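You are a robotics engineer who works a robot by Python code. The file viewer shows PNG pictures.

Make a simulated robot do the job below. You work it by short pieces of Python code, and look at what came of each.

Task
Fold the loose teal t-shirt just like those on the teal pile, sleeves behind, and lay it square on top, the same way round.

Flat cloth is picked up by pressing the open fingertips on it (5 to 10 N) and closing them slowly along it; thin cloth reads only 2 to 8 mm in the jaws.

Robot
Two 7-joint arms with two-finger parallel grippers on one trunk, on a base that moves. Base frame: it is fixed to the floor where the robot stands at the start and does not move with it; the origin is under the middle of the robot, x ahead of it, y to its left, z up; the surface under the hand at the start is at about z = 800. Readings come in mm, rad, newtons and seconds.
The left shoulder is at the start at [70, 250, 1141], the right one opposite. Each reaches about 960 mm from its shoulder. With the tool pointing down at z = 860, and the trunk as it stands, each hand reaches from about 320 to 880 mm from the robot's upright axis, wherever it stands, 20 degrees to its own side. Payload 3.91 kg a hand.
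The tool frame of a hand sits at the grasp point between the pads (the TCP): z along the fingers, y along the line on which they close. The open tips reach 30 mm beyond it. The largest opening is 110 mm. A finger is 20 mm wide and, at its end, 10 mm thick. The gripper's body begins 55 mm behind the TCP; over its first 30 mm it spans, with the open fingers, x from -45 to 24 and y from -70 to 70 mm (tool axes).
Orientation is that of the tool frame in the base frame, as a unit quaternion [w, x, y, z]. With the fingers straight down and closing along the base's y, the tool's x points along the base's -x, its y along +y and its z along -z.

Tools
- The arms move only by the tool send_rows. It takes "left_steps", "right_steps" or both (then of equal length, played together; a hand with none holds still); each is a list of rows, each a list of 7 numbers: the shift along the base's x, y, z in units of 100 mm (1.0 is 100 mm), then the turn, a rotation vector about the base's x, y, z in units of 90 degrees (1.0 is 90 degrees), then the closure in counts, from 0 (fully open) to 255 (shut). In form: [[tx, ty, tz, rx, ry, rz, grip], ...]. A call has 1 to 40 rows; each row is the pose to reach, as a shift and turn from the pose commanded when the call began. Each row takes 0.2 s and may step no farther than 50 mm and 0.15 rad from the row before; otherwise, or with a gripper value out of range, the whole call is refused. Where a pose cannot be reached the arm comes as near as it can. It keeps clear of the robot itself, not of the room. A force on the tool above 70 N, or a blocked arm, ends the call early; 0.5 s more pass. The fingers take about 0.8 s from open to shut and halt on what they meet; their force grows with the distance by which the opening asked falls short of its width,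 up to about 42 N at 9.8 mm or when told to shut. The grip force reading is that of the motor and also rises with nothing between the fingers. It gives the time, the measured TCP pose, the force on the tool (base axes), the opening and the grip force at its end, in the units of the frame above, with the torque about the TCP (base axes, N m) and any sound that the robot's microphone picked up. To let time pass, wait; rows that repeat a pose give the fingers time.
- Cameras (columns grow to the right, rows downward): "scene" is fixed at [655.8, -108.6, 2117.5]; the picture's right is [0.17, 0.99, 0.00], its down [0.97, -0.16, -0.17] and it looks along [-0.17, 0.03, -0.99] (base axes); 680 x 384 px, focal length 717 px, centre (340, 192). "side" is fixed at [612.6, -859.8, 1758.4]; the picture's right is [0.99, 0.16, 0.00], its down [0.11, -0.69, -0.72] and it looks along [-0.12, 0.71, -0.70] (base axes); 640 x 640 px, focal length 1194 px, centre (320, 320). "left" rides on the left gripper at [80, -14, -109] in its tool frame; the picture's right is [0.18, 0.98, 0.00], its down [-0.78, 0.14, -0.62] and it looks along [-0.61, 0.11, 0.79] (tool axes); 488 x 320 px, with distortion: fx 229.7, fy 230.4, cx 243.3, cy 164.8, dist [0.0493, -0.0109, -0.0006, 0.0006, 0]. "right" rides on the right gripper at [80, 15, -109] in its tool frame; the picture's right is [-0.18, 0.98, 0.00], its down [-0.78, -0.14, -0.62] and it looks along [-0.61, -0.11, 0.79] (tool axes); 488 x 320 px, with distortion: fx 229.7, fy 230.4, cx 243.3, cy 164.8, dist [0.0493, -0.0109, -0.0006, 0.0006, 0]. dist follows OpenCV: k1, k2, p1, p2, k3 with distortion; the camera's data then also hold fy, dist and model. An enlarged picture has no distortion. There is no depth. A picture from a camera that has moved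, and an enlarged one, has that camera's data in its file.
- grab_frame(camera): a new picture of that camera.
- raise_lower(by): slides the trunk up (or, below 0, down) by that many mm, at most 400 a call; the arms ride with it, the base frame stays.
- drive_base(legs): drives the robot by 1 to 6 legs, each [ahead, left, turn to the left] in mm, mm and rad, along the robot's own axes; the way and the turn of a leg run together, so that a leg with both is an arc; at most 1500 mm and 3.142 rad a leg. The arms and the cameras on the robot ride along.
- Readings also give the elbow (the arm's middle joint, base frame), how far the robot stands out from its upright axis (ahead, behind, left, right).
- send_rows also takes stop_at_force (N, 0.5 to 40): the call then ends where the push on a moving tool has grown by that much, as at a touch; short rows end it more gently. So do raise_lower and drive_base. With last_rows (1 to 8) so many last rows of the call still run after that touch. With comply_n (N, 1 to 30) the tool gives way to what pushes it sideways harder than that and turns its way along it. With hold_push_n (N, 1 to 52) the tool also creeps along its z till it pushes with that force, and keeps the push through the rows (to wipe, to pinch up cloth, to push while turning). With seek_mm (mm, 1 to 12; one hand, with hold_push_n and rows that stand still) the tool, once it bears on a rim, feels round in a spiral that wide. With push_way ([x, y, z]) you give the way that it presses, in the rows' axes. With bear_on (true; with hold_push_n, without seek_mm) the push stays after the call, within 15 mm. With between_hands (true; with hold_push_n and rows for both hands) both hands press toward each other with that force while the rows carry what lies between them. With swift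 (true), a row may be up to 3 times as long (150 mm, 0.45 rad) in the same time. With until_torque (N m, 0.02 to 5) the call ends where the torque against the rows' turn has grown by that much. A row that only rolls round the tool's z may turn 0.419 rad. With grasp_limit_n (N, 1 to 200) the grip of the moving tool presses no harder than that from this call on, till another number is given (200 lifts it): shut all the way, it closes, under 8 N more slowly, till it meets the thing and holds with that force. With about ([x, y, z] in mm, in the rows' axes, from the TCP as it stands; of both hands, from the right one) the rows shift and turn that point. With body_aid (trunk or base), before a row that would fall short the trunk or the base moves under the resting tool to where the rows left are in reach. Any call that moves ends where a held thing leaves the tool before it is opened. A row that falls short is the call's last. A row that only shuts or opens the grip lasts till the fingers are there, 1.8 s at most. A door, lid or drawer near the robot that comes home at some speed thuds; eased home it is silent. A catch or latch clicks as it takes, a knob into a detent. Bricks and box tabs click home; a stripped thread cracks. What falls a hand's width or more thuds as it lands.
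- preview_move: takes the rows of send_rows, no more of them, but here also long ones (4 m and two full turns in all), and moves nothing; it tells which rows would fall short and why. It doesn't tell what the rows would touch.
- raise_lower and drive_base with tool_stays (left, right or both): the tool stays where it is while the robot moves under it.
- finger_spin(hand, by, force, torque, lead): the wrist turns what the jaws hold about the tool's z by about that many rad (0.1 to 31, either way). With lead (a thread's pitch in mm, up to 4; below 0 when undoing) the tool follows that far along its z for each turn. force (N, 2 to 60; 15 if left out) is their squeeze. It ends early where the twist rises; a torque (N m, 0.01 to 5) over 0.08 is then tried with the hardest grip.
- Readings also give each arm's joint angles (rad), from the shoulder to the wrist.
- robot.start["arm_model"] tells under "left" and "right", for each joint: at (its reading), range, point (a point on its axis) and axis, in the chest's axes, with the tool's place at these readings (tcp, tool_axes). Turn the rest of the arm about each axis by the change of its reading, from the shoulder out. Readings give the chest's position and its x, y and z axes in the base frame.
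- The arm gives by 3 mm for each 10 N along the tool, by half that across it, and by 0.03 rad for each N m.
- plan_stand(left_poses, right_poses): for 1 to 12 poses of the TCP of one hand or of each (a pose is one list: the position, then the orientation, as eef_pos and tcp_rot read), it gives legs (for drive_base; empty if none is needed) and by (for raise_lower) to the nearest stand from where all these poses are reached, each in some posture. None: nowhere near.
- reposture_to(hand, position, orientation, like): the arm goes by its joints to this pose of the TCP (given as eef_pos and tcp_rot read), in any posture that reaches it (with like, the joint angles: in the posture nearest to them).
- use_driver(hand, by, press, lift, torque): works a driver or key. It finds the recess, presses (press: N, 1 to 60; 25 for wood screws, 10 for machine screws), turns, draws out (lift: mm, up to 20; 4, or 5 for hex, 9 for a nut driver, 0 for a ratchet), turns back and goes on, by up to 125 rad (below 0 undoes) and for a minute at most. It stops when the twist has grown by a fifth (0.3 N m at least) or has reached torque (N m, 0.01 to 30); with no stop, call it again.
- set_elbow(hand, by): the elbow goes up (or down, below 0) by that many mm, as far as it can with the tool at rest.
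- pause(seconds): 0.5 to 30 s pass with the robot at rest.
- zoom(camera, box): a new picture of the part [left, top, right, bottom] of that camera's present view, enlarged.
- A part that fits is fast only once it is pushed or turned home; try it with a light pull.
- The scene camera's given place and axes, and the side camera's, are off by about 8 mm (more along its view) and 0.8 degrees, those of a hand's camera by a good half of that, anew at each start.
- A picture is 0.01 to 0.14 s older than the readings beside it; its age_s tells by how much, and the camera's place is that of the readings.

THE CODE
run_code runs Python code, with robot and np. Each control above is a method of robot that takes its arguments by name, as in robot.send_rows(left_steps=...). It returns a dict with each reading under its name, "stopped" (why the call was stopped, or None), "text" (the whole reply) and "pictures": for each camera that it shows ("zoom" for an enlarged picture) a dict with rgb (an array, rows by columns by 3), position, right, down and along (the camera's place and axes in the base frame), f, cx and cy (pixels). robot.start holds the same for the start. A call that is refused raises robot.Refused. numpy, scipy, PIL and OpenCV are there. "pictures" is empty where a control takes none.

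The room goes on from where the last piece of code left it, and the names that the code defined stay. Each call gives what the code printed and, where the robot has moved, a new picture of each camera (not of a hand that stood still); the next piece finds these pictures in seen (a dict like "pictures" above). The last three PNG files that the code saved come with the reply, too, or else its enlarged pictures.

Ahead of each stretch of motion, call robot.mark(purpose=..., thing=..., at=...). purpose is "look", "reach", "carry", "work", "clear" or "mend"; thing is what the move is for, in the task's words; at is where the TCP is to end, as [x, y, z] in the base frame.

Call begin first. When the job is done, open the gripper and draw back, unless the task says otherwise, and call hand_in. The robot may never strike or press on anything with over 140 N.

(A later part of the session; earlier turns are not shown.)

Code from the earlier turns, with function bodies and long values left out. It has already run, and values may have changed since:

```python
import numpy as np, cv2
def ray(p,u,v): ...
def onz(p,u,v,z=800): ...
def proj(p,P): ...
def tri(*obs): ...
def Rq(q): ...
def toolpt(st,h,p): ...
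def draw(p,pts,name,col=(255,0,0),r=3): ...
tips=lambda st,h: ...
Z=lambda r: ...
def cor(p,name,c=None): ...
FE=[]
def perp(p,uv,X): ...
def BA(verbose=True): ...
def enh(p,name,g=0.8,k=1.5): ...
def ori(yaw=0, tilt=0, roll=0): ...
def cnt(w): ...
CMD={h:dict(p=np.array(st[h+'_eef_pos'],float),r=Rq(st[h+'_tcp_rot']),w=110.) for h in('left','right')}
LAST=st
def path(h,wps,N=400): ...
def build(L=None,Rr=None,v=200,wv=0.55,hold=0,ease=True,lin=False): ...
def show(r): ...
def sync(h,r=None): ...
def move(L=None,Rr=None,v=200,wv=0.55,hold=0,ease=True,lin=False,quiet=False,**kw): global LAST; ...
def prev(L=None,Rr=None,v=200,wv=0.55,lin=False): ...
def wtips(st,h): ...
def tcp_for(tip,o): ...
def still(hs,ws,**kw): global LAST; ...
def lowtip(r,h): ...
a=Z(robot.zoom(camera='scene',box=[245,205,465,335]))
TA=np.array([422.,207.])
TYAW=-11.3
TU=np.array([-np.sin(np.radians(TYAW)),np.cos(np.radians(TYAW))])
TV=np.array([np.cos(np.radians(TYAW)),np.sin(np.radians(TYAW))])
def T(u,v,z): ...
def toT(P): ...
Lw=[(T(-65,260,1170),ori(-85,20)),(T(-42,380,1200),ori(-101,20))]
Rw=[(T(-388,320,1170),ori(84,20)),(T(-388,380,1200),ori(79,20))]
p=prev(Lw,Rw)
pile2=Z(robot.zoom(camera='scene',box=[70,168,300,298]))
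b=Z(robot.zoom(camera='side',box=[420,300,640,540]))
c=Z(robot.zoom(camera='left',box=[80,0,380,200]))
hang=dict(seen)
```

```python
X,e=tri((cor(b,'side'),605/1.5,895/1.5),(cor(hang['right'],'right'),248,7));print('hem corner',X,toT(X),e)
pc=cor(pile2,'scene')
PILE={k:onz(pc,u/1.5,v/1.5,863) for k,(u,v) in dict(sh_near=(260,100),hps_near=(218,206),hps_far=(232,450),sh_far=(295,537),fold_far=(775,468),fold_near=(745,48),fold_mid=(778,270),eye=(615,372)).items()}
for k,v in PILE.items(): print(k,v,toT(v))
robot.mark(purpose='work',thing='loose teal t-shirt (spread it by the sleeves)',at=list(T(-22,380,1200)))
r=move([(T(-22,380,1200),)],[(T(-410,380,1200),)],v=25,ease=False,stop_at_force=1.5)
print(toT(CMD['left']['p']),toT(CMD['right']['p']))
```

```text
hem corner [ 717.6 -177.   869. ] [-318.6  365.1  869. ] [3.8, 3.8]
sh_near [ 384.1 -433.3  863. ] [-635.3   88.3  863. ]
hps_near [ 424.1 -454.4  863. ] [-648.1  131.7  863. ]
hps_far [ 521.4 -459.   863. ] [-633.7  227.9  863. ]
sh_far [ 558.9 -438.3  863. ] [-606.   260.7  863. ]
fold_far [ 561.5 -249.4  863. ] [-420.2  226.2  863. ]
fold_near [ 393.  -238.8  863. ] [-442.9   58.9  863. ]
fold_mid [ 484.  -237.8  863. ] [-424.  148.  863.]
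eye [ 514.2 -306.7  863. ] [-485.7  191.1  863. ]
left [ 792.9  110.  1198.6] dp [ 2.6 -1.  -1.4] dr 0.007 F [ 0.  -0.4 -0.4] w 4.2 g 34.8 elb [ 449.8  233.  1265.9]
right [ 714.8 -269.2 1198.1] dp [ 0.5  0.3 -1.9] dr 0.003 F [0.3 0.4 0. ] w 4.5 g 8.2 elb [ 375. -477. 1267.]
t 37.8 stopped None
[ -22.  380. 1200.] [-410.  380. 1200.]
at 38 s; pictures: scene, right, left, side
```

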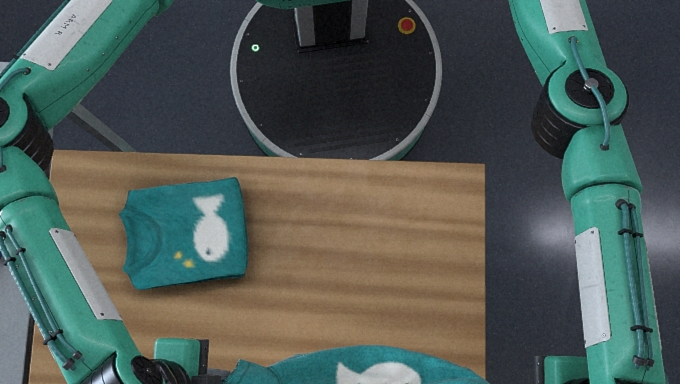

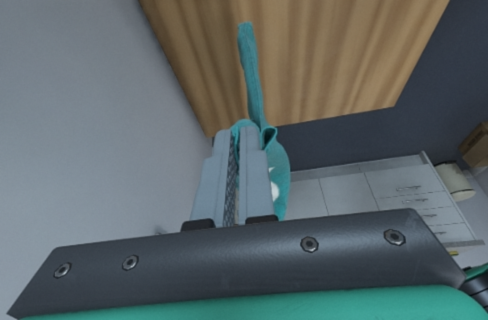

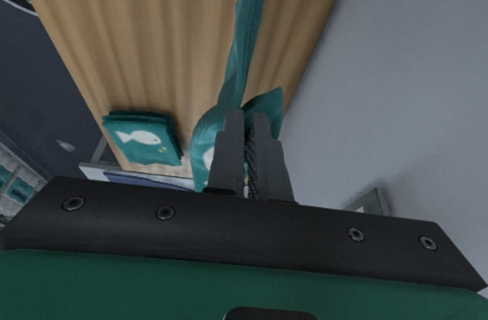

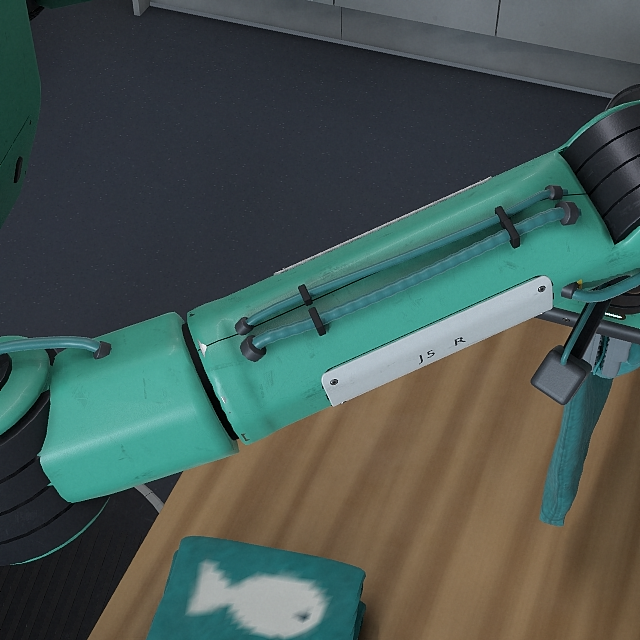

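```python
oL=ori(-101.3,0,35);oR=ori(78.7,0,-35)
uL,uR=-8,-380
pts=[(480,1150),(455,1100),(330,975),(175,850)]
Lw=[(T(uL,v,z),oL) for v,z in pts];Rw=[(T(uR,v,z),oR) for v,z in pts]
p=prev(Lw,Rw,v=170)
```

```text
22 rows: left hand would fall short: row 1, 2, 3, 4, 5 (row 1: the arm is stretched; short by 11.0 mm and 0.035 rad; another posture of the arm reaches the last pose; with body_aid the robot looks for a place from which the rows are in reach)
at 38 s; pictures: scene, side
```

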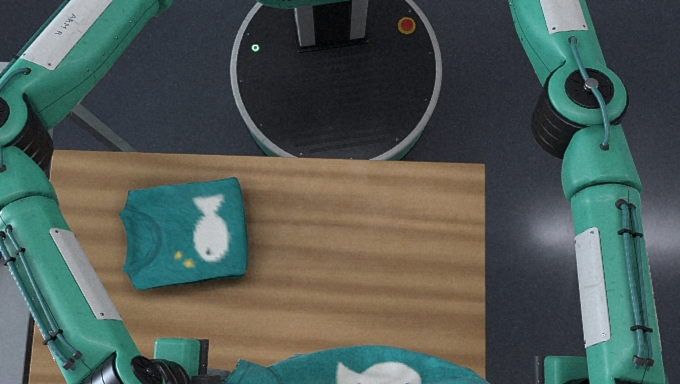

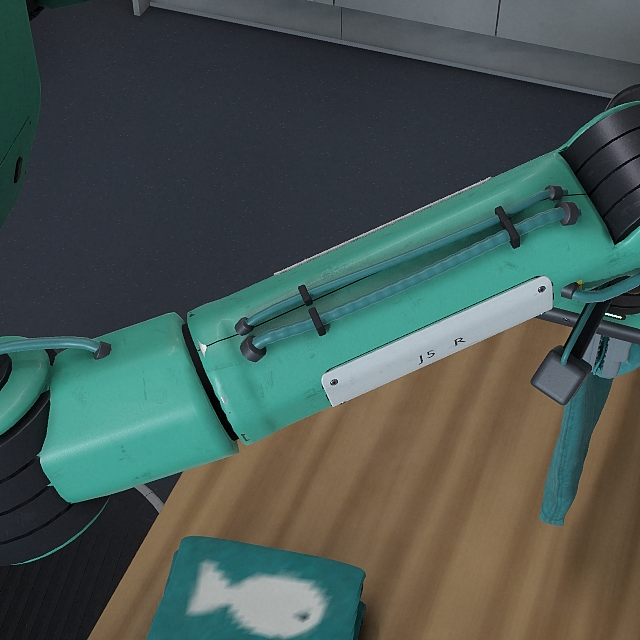

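```python
robot.mark(purpose='carry',thing='loose teal t-shirt (stand square to the table to lay it out)',at=list(CMD['left']['p']))
r=robot.drive_base(legs=[[95,35,-0.195]],tool_stays='both');LAST=r
show(r);print(r['robot x, y, heading'])
sync('left');sync('right')
p=prev(Lw,Rw,v=170)
```

```text
left [ 790.5  111.1 1197.8] dp [ 0.2  0.1 -2.2] dr 0.006 F [-0.2  0.  -0.3] w 4.2 g 35.5 elb [ 557.1  432.  1256. ]
right [ 714.8 -268.8 1198.2] dp [ 0.5  0.7 -1.8] dr 0.005 F [0.  0.2 0.1] w 4.5 g 8.1 elb [ 385.2 -501.  1275.1]
t 41.2 stopped None
[98.6, 26.5, -0.198]
22 rows: every row is in reach
at 42 s; pictures: scene, side
```

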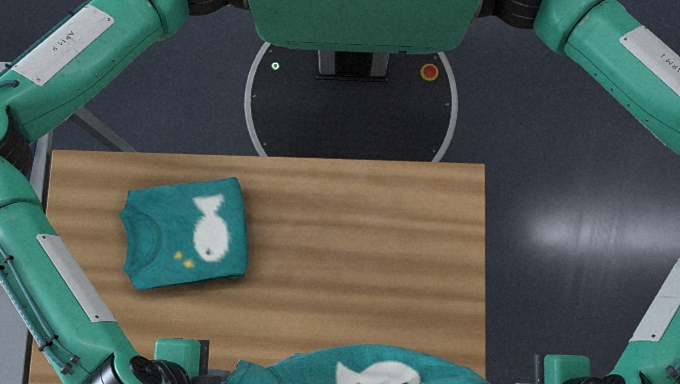

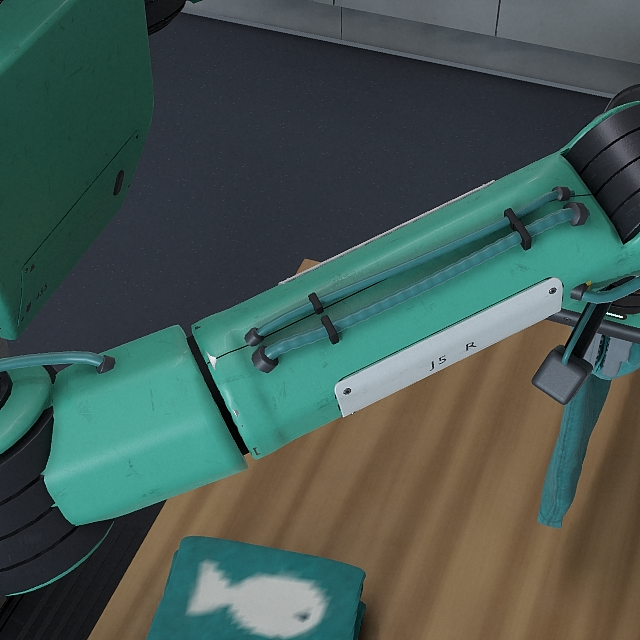

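```python
robot.mark(purpose='work',thing='loose teal t-shirt (lay it out face down)',at=list(Lw[-1][0]))
r=move(Lw[:1],Rw[:1],v=150)
if np.linalg.norm(np.array(r['left_eef_pos'])-CMD['left']['p'])<8:
    r=move(Lw[1:],Rw[1:],v=170)
```

```text
left [ 891.6  103.  1150.2] dp [ 0.5 -2.1  0.2] dr 0.004 F [-0.3  0.   0. ] w 3.8 g 34.2 elb [ 562.   421.1 1258.1]
right [ 817.8 -260.6 1149.8] dp [-0.4 -0.9 -0.2] dr 0.002 F [1.8 0.4 0.2] w 4.5 g 8.4 elb [ 412.1 -462.9 1288.1]
t 44.5 stopped None
left [592.7 163.4 850.8] dp [ 0.7 -1.5  0.8] dr 0.005 F [0.1 0.2 0.7] w 3.8 g 34.8 elb [ 501.2  537.  1121. ]
right [ 518.  -200.1  849.7] dp [-1.1 -0.2 -0.3] dr 0.004 F [1.9 0.4 0.4] w 4.5 g 8.3 elb [ 398.9 -519.1 1152.1]
t 48.3 stopped None
at 48 s; pictures: scene, right, left, side
```

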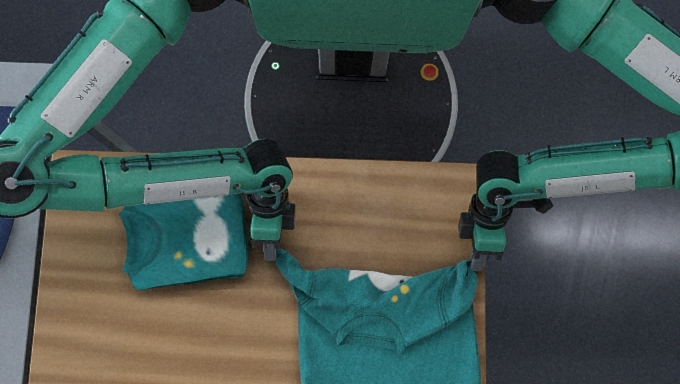

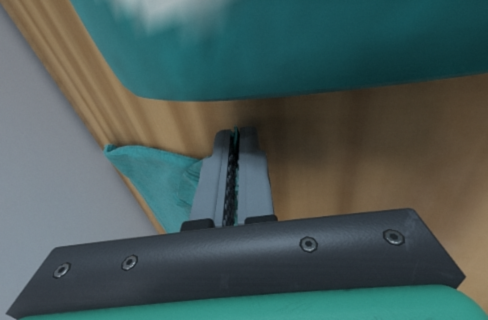

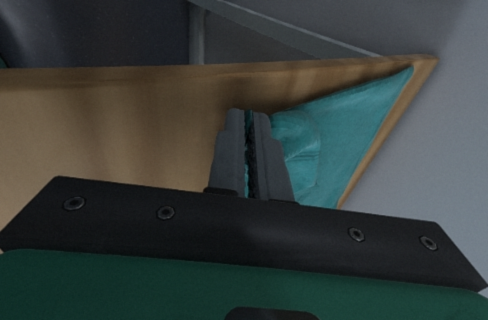

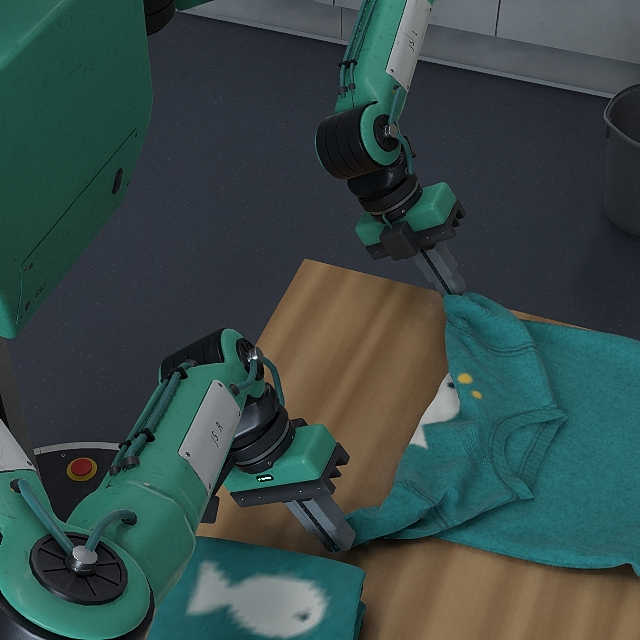

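```python
a=Z(robot.zoom(camera='scene',box=[255,245,500,383]));enh(a,'a.png',k=2)
b=Z(robot.zoom(camera='side',box=[330,270,640,580]));enh(b,'b.png',k=2)
lay1=dict(seen)
for uv in [(412,68),(437,57),(20,68),(340,207)]: print(toT(onz(cor(seen['left'],'left'),*uv,805)))
print(toT(onz(cor(seen['right'],'right'),106,148,808)))
```

```text
[ 10.9 460.3 805. ]
[ 23.4 517.5 805. ]
[ 17.3  94.1 805. ]
[-288.   534.2  805. ]
[-289.4  501.1  808. ]
at 48 s; pictures: a.png, b.png
```

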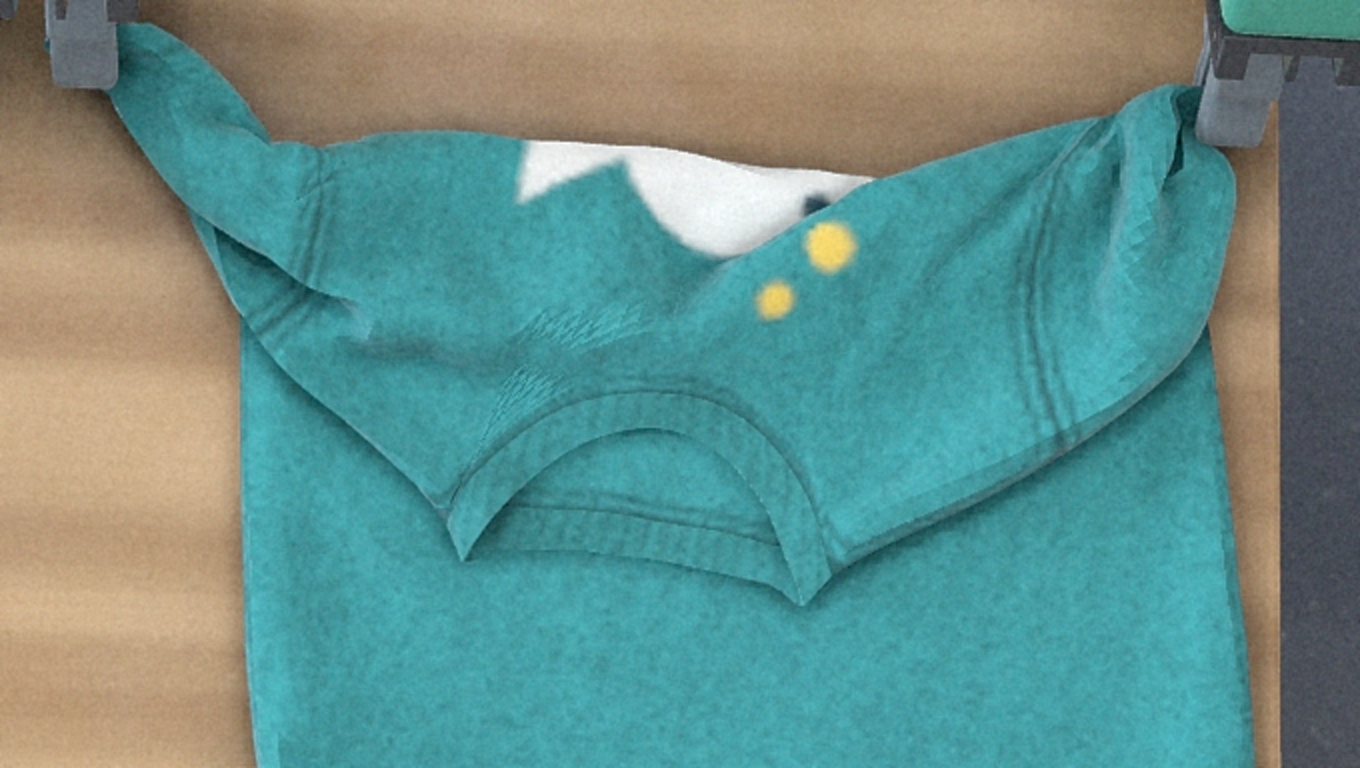

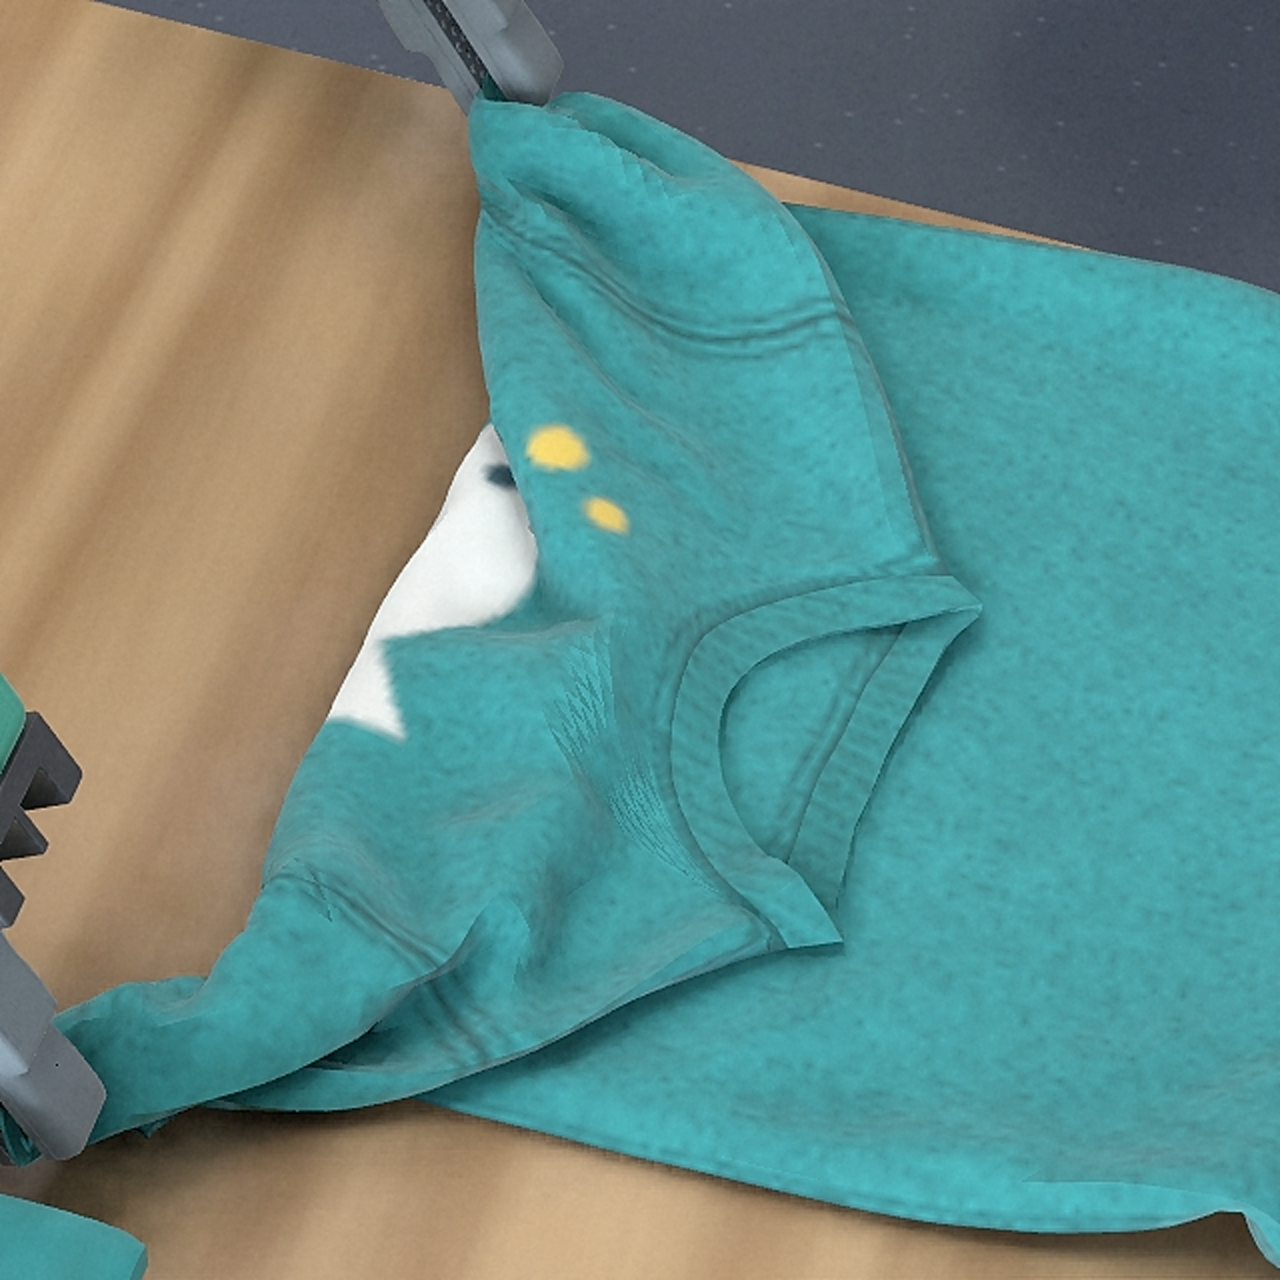

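```python
def grip(ws,n=1,**kw):
    # ws: {hand:width}; n rows
    return still(list(ws),{h:list(np.linspace(CMD[h]['w'],ws[h],n+1)[1:]) for h in ws},**kw)
robot.mark(purpose='clear',thing='sleeve cuffs of the loose teal t-shirt',at=list(T(0,170,960)))
r=grip({'left':36,'right':36})
bl=CMD['left']['p']-oL.apply([0,0,45]);br=CMD['right']['p']-oR.apply([0,0,45])
r=move([(bl,),(T(0,170,960),ori(-101.3,0,0),44)],[(br,),(T(-385,160,960),ori(78.7,0,0),44)],v=160)
```

```text
left [592.7 163.6 851.1] dp [ 0.7 -1.3  1.1] dr 0.005 F [0.  0.  0.5] w 36.0 g 0.0 elb [ 501.   537.9 1122.2]
right [ 518.1 -201.2  850.1] dp [-1.  -1.3  0.1] dr 0.007 F [1.9 0.4 0.5] w 36.4 g 0.1 elb [ 397.1 -521.  1151.8]
t 48.9 stopped None
left [572.1 166.9 878.9] dp [-16.6  -6.8 -81.1] dr 0.606 F [-0.1  0.1  0.3] w 36.0 g 0.1 elb [ 493.2  544.7 1131. ]
right [ 495.4 -196.8  880.8] dp [ -8.1   5.1 -79.2] dr 0.608 F [1.8 0.4 0.4] w 36.4 g 0.1 elb [ 394.1 -523.  1166. ]
t 50.1 stopped None
at 50 s; pictures: scene, right, left, side
```

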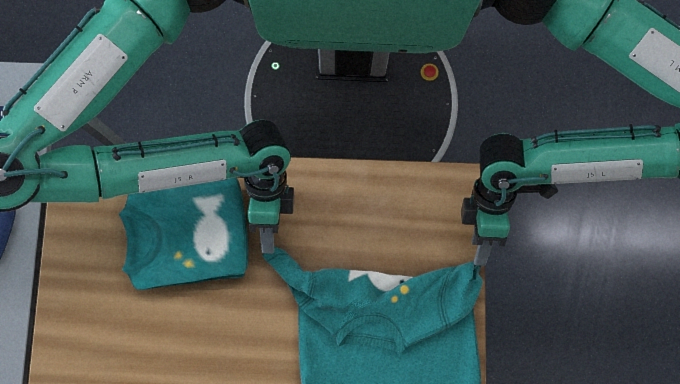

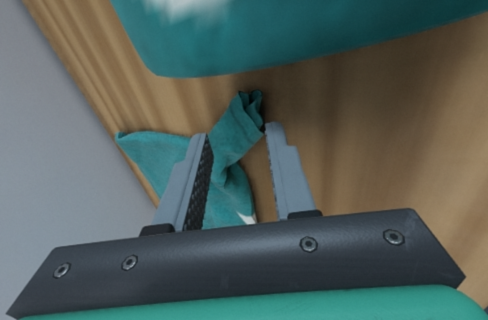

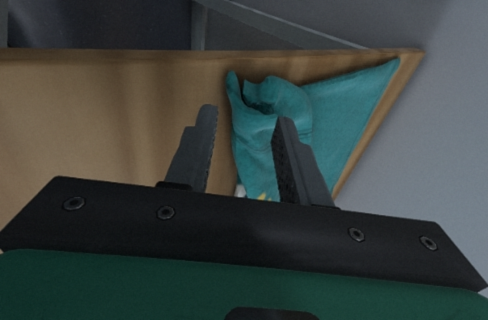

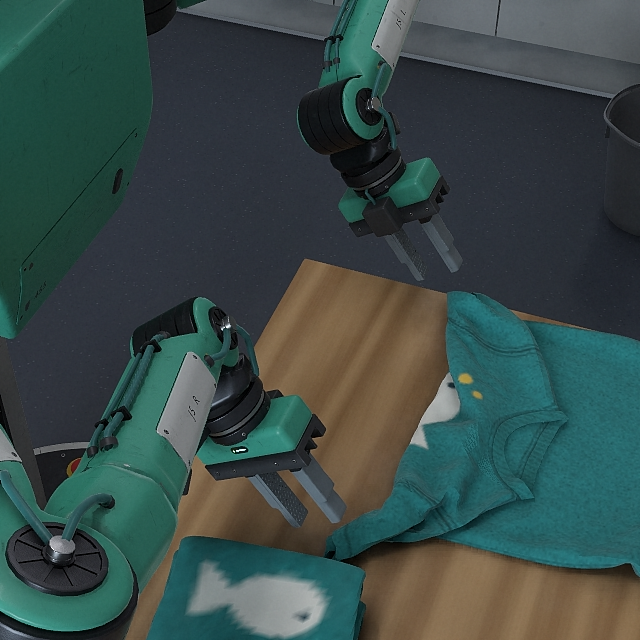

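```python
print(LAST['text'][:1500])
a=Z(robot.zoom(camera='scene',box=[255,245,500,383]));enh(a,'a.png',k=2)
b=Z(robot.zoom(camera='side',box=[330,270,640,580]));enh(b,'b.png',k=2)
```

```text
t: 50.1
left_eef_pos: [572.1, 166.9, 878.9]
left_tcp_rot: [0.231, 0.737, 0.606, 0.189]
left_force: [-0.1, 0.1, 0.3]
left_ft_torque: [-0.01, 0.01, 0.0]
left_gripper_width: 36.0
left_grip_force: 0.1
left_joint angles: [1.555, 1.045, -1.983, 2.515, 0.588, -1.342, 0.093]
left_elbow: [493.2, 544.7, 1131.0]
left hand out of reach, approached as far as the arm can: row 2 (row 2: joint 4 at its end (1 is at the shoulder); short by 4.0 mm and 0.0 rad)
right_eef_pos: [495.4, -196.8, 880.8]
right_tcp_rot: [0.191, -0.603, 0.739, -0.23]
right_force: [1.8, 0.4, 0.4]
right_ft_torque: [-0.04, 0.23, -0.06]
right_gripper_width: 36.4
right_grip_force: 0.1
right_joint angles: [1.674, 0.658, -2.079, 2.473, 0.672, -1.445, 0.421]
right_elbow: [394.1, -523.0, 1166.0]
left joints allow a turn about the tool's z of: [3.491, -4.712]
right joints allow a turn about the tool's z of: [4.363, -3.84]
trunk travel left (down, up): [-576.0, 364.0]
robot x, y, heading: [98.5, 26.5, -0.198]
stands out: [480.0, 290.0, 660.0, 560.0]
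chest position: [102.6, 25.0, 1142.0]
chest axes: [[0.9809, -0.1944, -0.0036], [0.1944, 0.9809, -0.0004], [0.0036, -0.0003, 1.0]]
at 50 s; pictures: a.png, b.png
```

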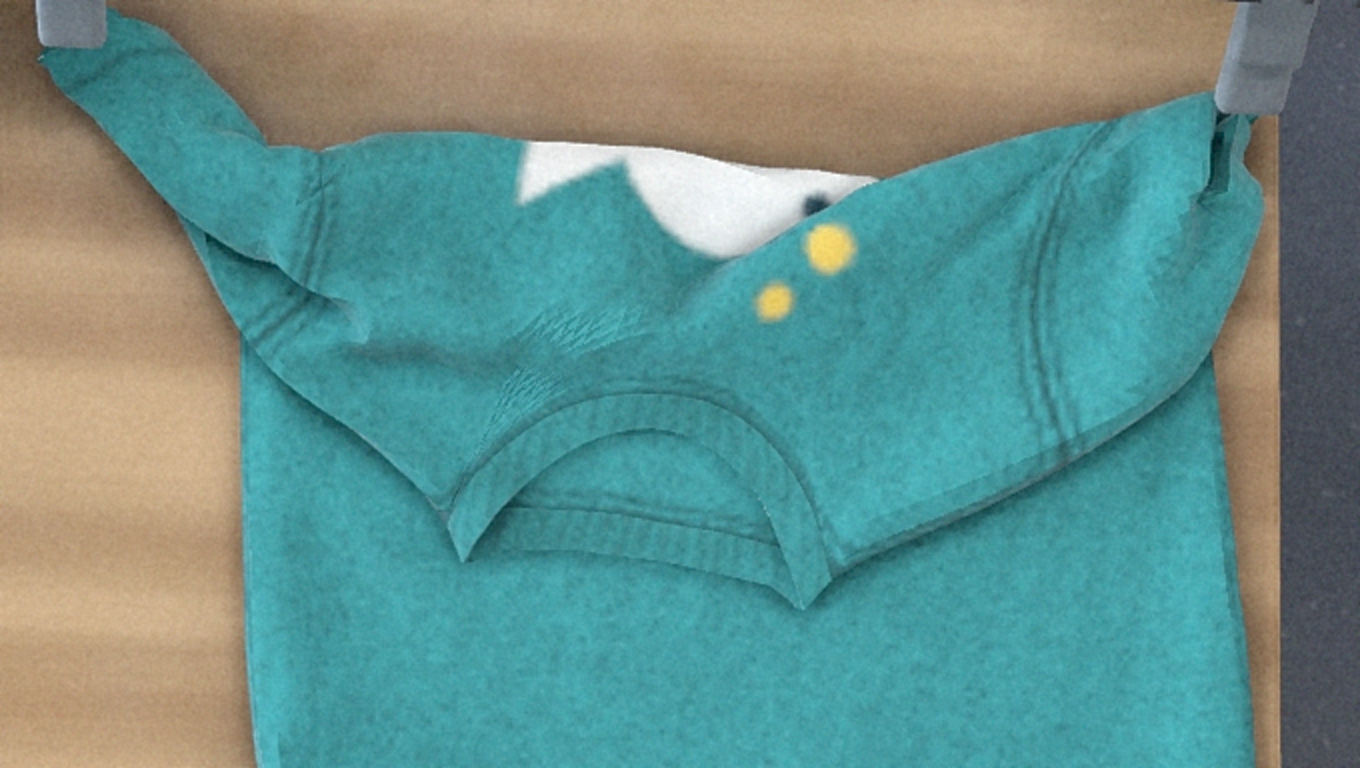

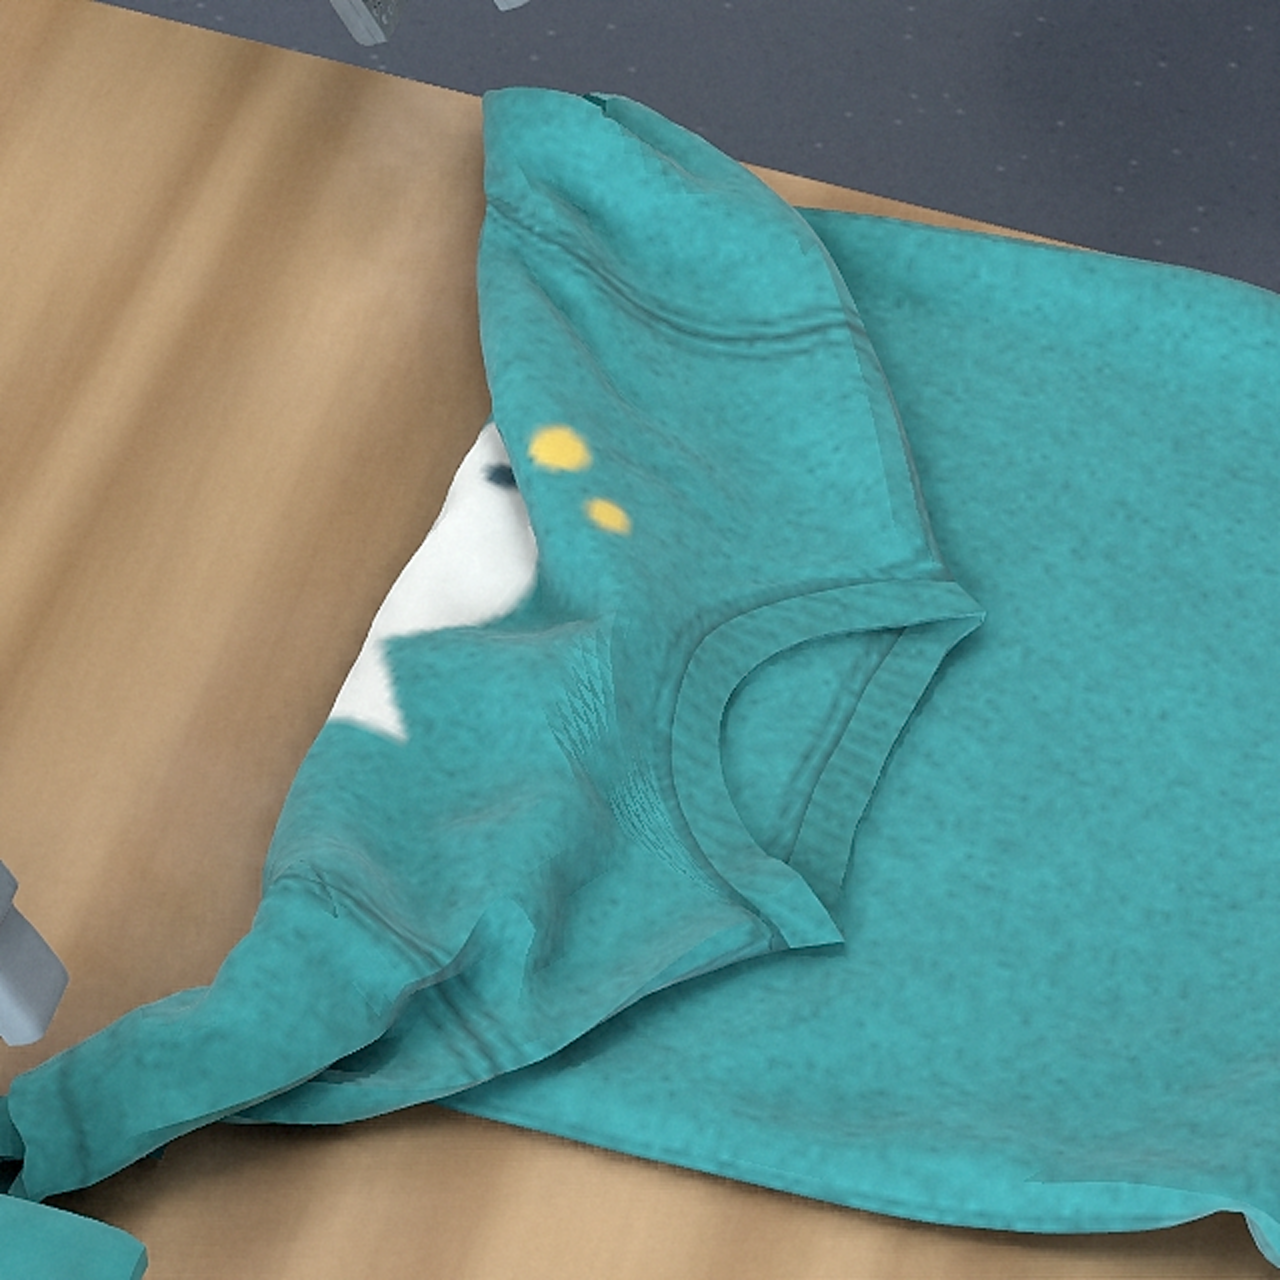

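```python
sync('left');sync('right');CMD['left']['w']=CMD['right']['w']=36
_move=move
def move(L=None,Rr=None,v=200,wv=0.55,hold=0,ease=True,lin=False,quiet=False,check=True,**kw):
    if check:
        o=build(L,Rr,v,wv,0,ease,lin)
        t=robot.preview_move(**{h+'_steps':o[h][0] for h in o})['text']
        if 'every row' not in t: raise Exception('PREVIEW: '+t)
    r=_move(L,Rr,v,wv,hold,ease,lin,quiet,**kw)
    for ln in r['text'].split('\n'):
        if 'out of reach' in ln or 'sound' in ln or 'heard' in ln or 'left the' in ln:
            print('!!',ln)
            if 'out of reach' in ln:
                for h,w in(('left',L),('right',Rr)):
                    if w: sync(h,r)
    return r
A=cor(a,'scene');B=cor(b,'side')
prs=dict(colL=((802,608),(985,616)),colR=((464,560),(843,945)),hpsL=((838,570),(945,578)),hpsR=((443,505),(775,948)),seamL=((1072,460),(862,332)),seamR=((260,345),(495,1072)),dot1=((830,248),(558,447)),dot2=((774,301),(607,515)),tail=((520,203),(403,740)),neckF=((650,428),(720,730)))
for k,(p,q) in prs.items():
    X,e=tri((A,p[0]/2,p[1]/2),(B,q[0]/2,q[1]/2));print(k,toT(X),e)
for k in('colL','colR','dot1','dot2','tail'):
    p,q=prs[k];FE.append(([('scene',a,(p[0]/2,p[1]/2)),('side',b,(q[0]/2,q[1]/2))],None,1.0))
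print(toT(onz(cor(seen['side'],'side'),305,259,803)),toT(onz(cor(seen['scene'],'scene'),485,163.5,803)))
```

```text
colL [-143.4  354.3  821.4] [0.4, 0.4]
colR [-251.6  344.4  813.1] [0.0, 0.0]
hpsL [-132.   341.9  818.7] [0.5, 0.5]
hpsR [-258.9  328.4  813.6] [1.1, 1.1]
seamL [-58.6 303.2 824. ] [1.6, 1.6]
seamR [-320.3  278.4  816.9] [0.6, 0.6]
dot1 [-138.7  240.2  834.3] [0.9, 0.9]
dot2 [-156.1  257.9  833.3] [0.6, 0.6]
tail [-238.3  229.8  824.1] [0.5, 0.5]
neckF [-193.   299.9  808.2] [0.4, 0.4]
[ 10.6  -2.2 803. ] [  9.6  -1.  803. ]
at 50 s; pictures: none, as the robot has not moved
```

```python
def oT(head,tilt=0,roll=0): return ori(head+TYAW,tilt,roll)   # heading from +v toward +u
def dT(du,dv,dz=0): return np.r_[du*TU+dv*TV,dz]
nL=dT(.466,.885);nR=dT(-.632,.775)
gL=T(-75,312,842)-8*nL;gR=T(-303,292,842)-8*nR
oL=oT(-62);oR=oT(51)
robot.mark(purpose='reach',thing='shoulders of the loose teal t-shirt',at=list(gL))
up=np.array([0,0,1.])
r=move([(T(-25,200,905),oT(-85,0,20),38),(gL+50*up,oL,42),(gL,)],[(T(-362,190,910),oT(80,0,-20),38),(gR+50*up,oR,42),(gR,)],v=150)
r=still(['left','right'],{'left':[42]*5,'right':[42]*5},hold_push_n=2.5)
```

```text
left [705.5  70.6 842.1] dp [-0.1  0.5  0.1] dr 0.004 F [-0.2  0.   0.3] w 42.0 g 0.1 elb [ 584.9  411.  1127. ]
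right [ 642.9 -140.5  841.9] dp [-1.   0.7 -0.1] dr 0.005 F [0.  0.  0.4] w 41.3 g 0.1 elb [ 456.9 -446.9 1132. ]
t 53.7 stopped None
left [705.2  70.2 838.3] dp [0. 0. 0.] dr 0.000 F [0.1 0.6 1.8] w 42.0 g 0.0 elb [ 584.9  410.1 1124.2]
right [ 642.9 -140.4  839.6] dp [0. 0. 0.] dr 0.000 F [0.3 0.  1.6] w 41.3 g 0.0 elb [ 456.9 -447.1 1130.9]
t 55.2 stopped None
at 55 s; pictures: scene, right, left, side
```

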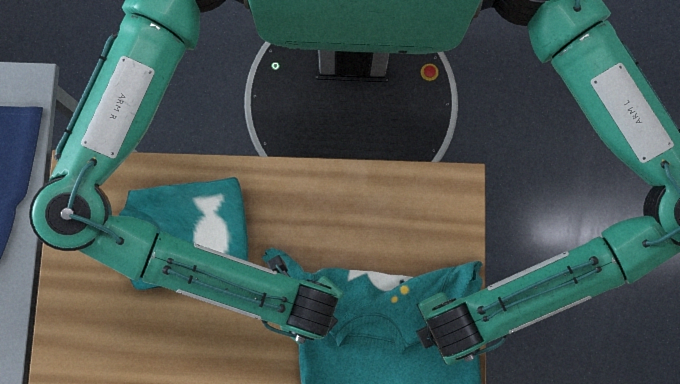

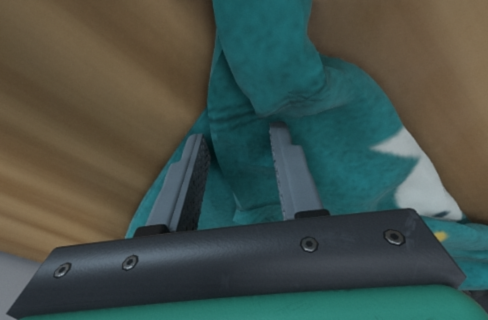

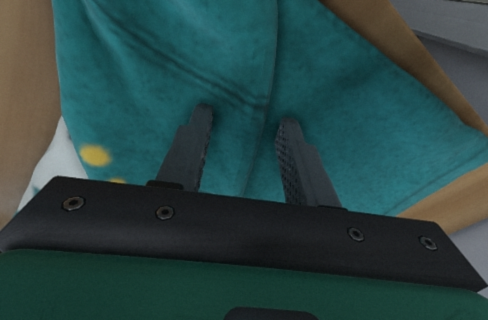

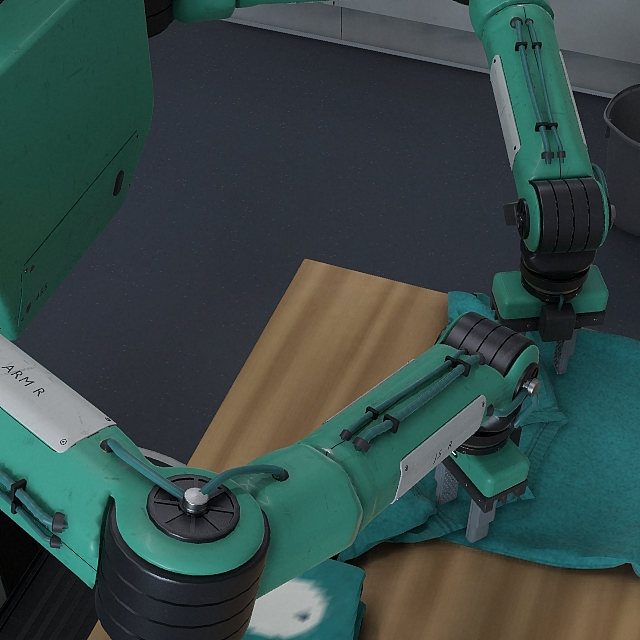

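```python
def pinch(dirs,n=7,frac=1.0,dz=0):
    # dirs: {hand: unit vector toward the finger that stays}
    global LAST
    rows={};end={}
    for h,d in dirs.items():
        w0=CMD[h]['w'];rr=[]
        for k in range(1,n+1):
            w=w0*(1-k/n);s=np.array(d)*min(w0-w,w0-4)/2*frac+np.array([0,0,dz*k/n])
            rr.append([float(x) for x in s/100]+[0,0,0,cnt(w)])
        rr.append(rr[-1]);rows[h+'_steps']=rr;end[h]=s
    r=robot.send_rows(**rows);LAST=r
    for h in dirs:
        CMD[h]['p']=CMD[h]['p']+end[h];CMD[h]['w']=0
        if r['stopped']: sync(h,r)
    show(r);return r
robot.mark(purpose='reach',thing='shoulders of the loose teal t-shirt',at=list(CMD['left']['p']-19*nL))
r=pinch({'left':-nL,'right':-nR})
a=Z(robot.zoom(camera='left',box=[130,40,370,200]));enh(a,'a.png',k=1.5)
b=Z(robot.zoom(camera='right',box=[110,65,350,225]));enh(b,'b.png',k=1.5)
```

```text
left [687.7  65.2 838.1] dp [ 0.7  0.4 -0.2] dr 0.006 F [0.3 0.3 2.2] w 2.4 g 41.8 elb [ 585.  411. 1123.]
right [ 631.4 -126.   839.3] dp [ 0.6 -0.3 -0.3] dr 0.003 F [ 0.5 -0.7  2.8] w 3.1 g 41.9 elb [ 461.1 -441.1 1128.9]
t 57.0 stopped None
at 57 s; pictures: scene, right, left, side, a.png, b.png
```

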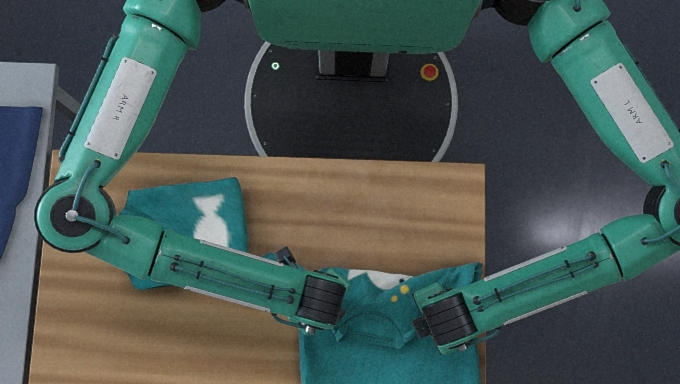

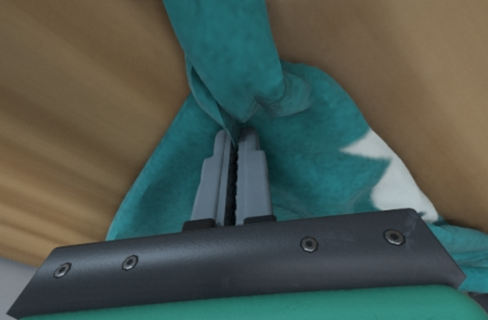

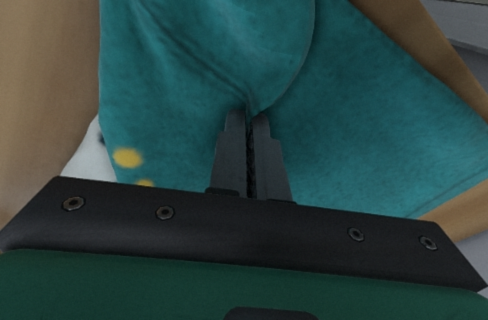

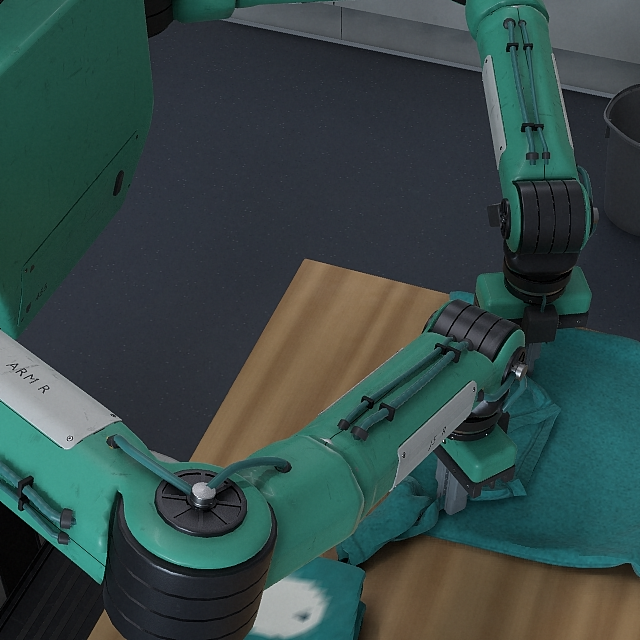

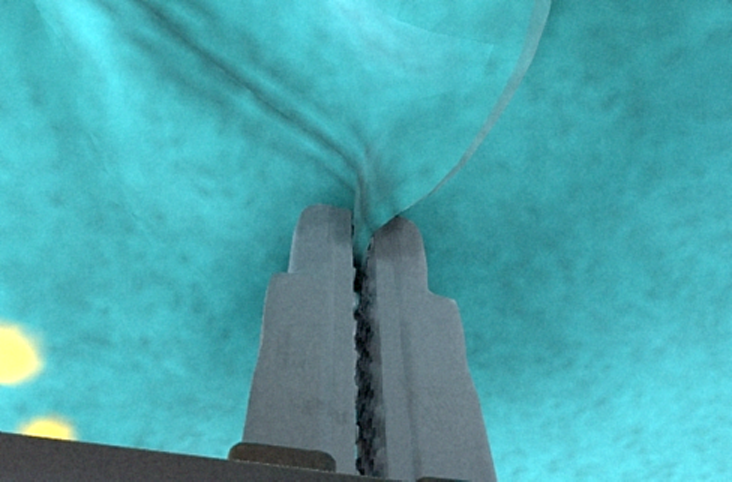

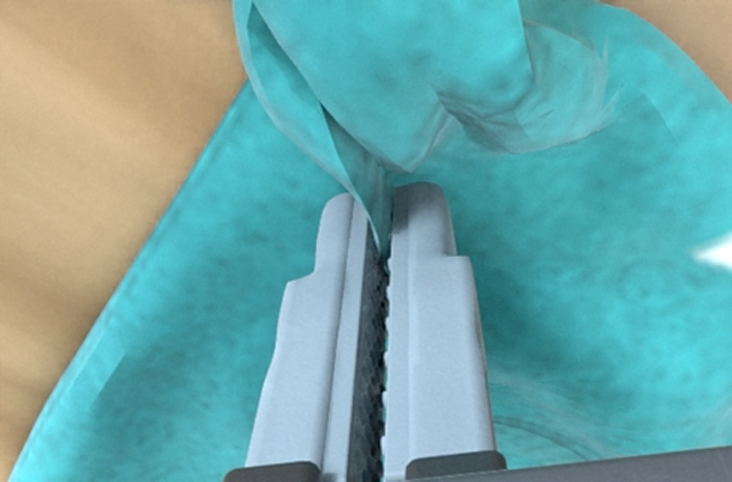

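```python
print(toT(CMD['left']['p']),toT(CMD['right']['p']))
robot.mark(purpose='work',thing='loose teal t-shirt (turn the shoulders out flat)',at=list(T(-85,105,900)))
Lw=[(T(-86,275,900),oT(-72,8)),(T(-80,200,945),oT(-90,18)),(T(-78,105,900),oT(-106,10))]
Rw=[(T(-291,262,900),oT(66,8)),(T(-298,205,945),oT(90,18)),(T(-302,115,900),oT(108,10))]
r=move(Lw,Rw,v=130)
```

```text
[-87.5 287.7 838.3] [-285.4  270.   839.6]
left [510.1 110.4 900.3] dp [0.4 0.5 0.3] dr 0.003 F [-0.2 -0.3  0.2] w 2.4 g 41.6 elb [ 528.   507.  1135.9]
right [ 475.7 -111.3  899.4] dp [ 0.1  0.4 -0.6] dr 0.003 F [0.1 0.4 0.1] w 3.1 g 42.5 elb [ 413.  -504.9 1149. ]
t 60.3 stopped None
at 60 s; pictures: scene, right, left, side
```

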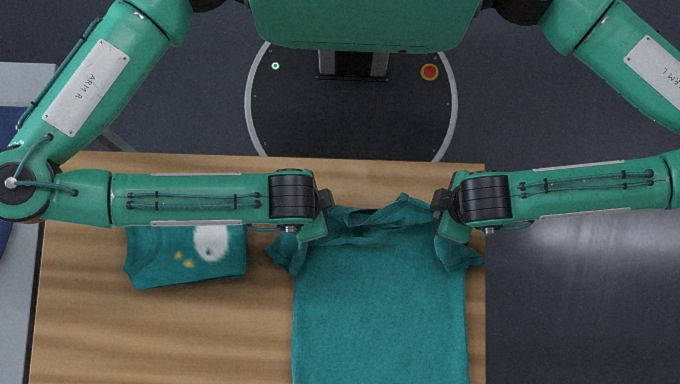

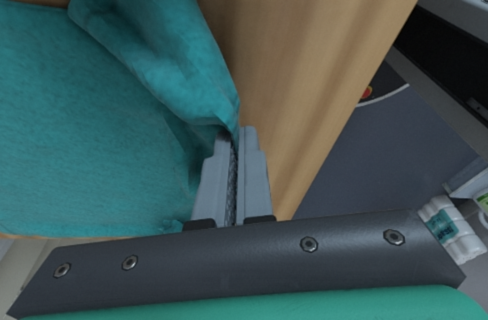

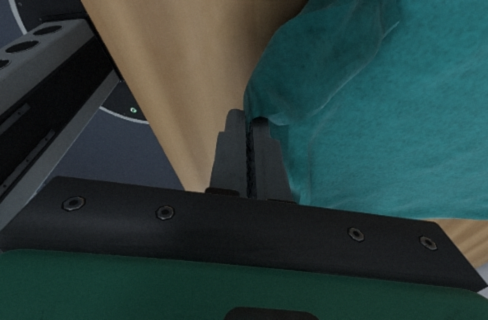

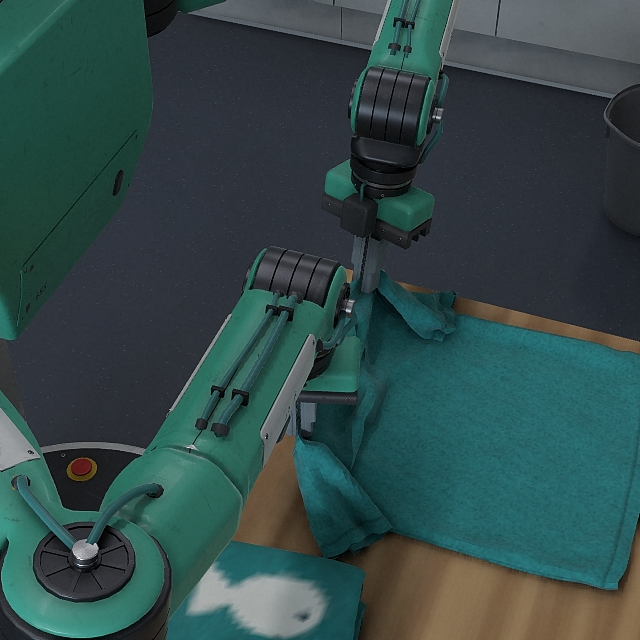

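```python
a=Z(robot.zoom(camera='scene',box=[245,170,505,316]));enh(a,'a.png',k=2)
b=Z(robot.zoom(camera='side',box=[270,240,640,610]));enh(b,'b.png',k=1.6)
sd=cor(seen['side'],'side');sc=cor(seen['scene'],'scene')
print('hem R',toT(onz(sd,618,590,806)),'edgeR',toT(onz(sd,395,532,806)),'edgeL',toT(onz(sd,460,315,806)),toT(onz(sd,638,353,806)))
print([toT(onz(sc,*uv,806)) for uv in[(294,280),(292,380),(465,275),(469,380)]])
```

```text
hem R [-321.1  442.3  806. ] edgeR [-334.6  227.5  806. ] edgeL [-17.8 201.4 806. ] [ -3.6 404.4 806. ]
[array([-337.4,  231.1,  806. ]), array([-331.8,  407.6,  806. ]), array([-26.2, 209.2, 806. ]), array([-17., 395., 806.])]
at 61 s; pictures: a.png, b.png
```

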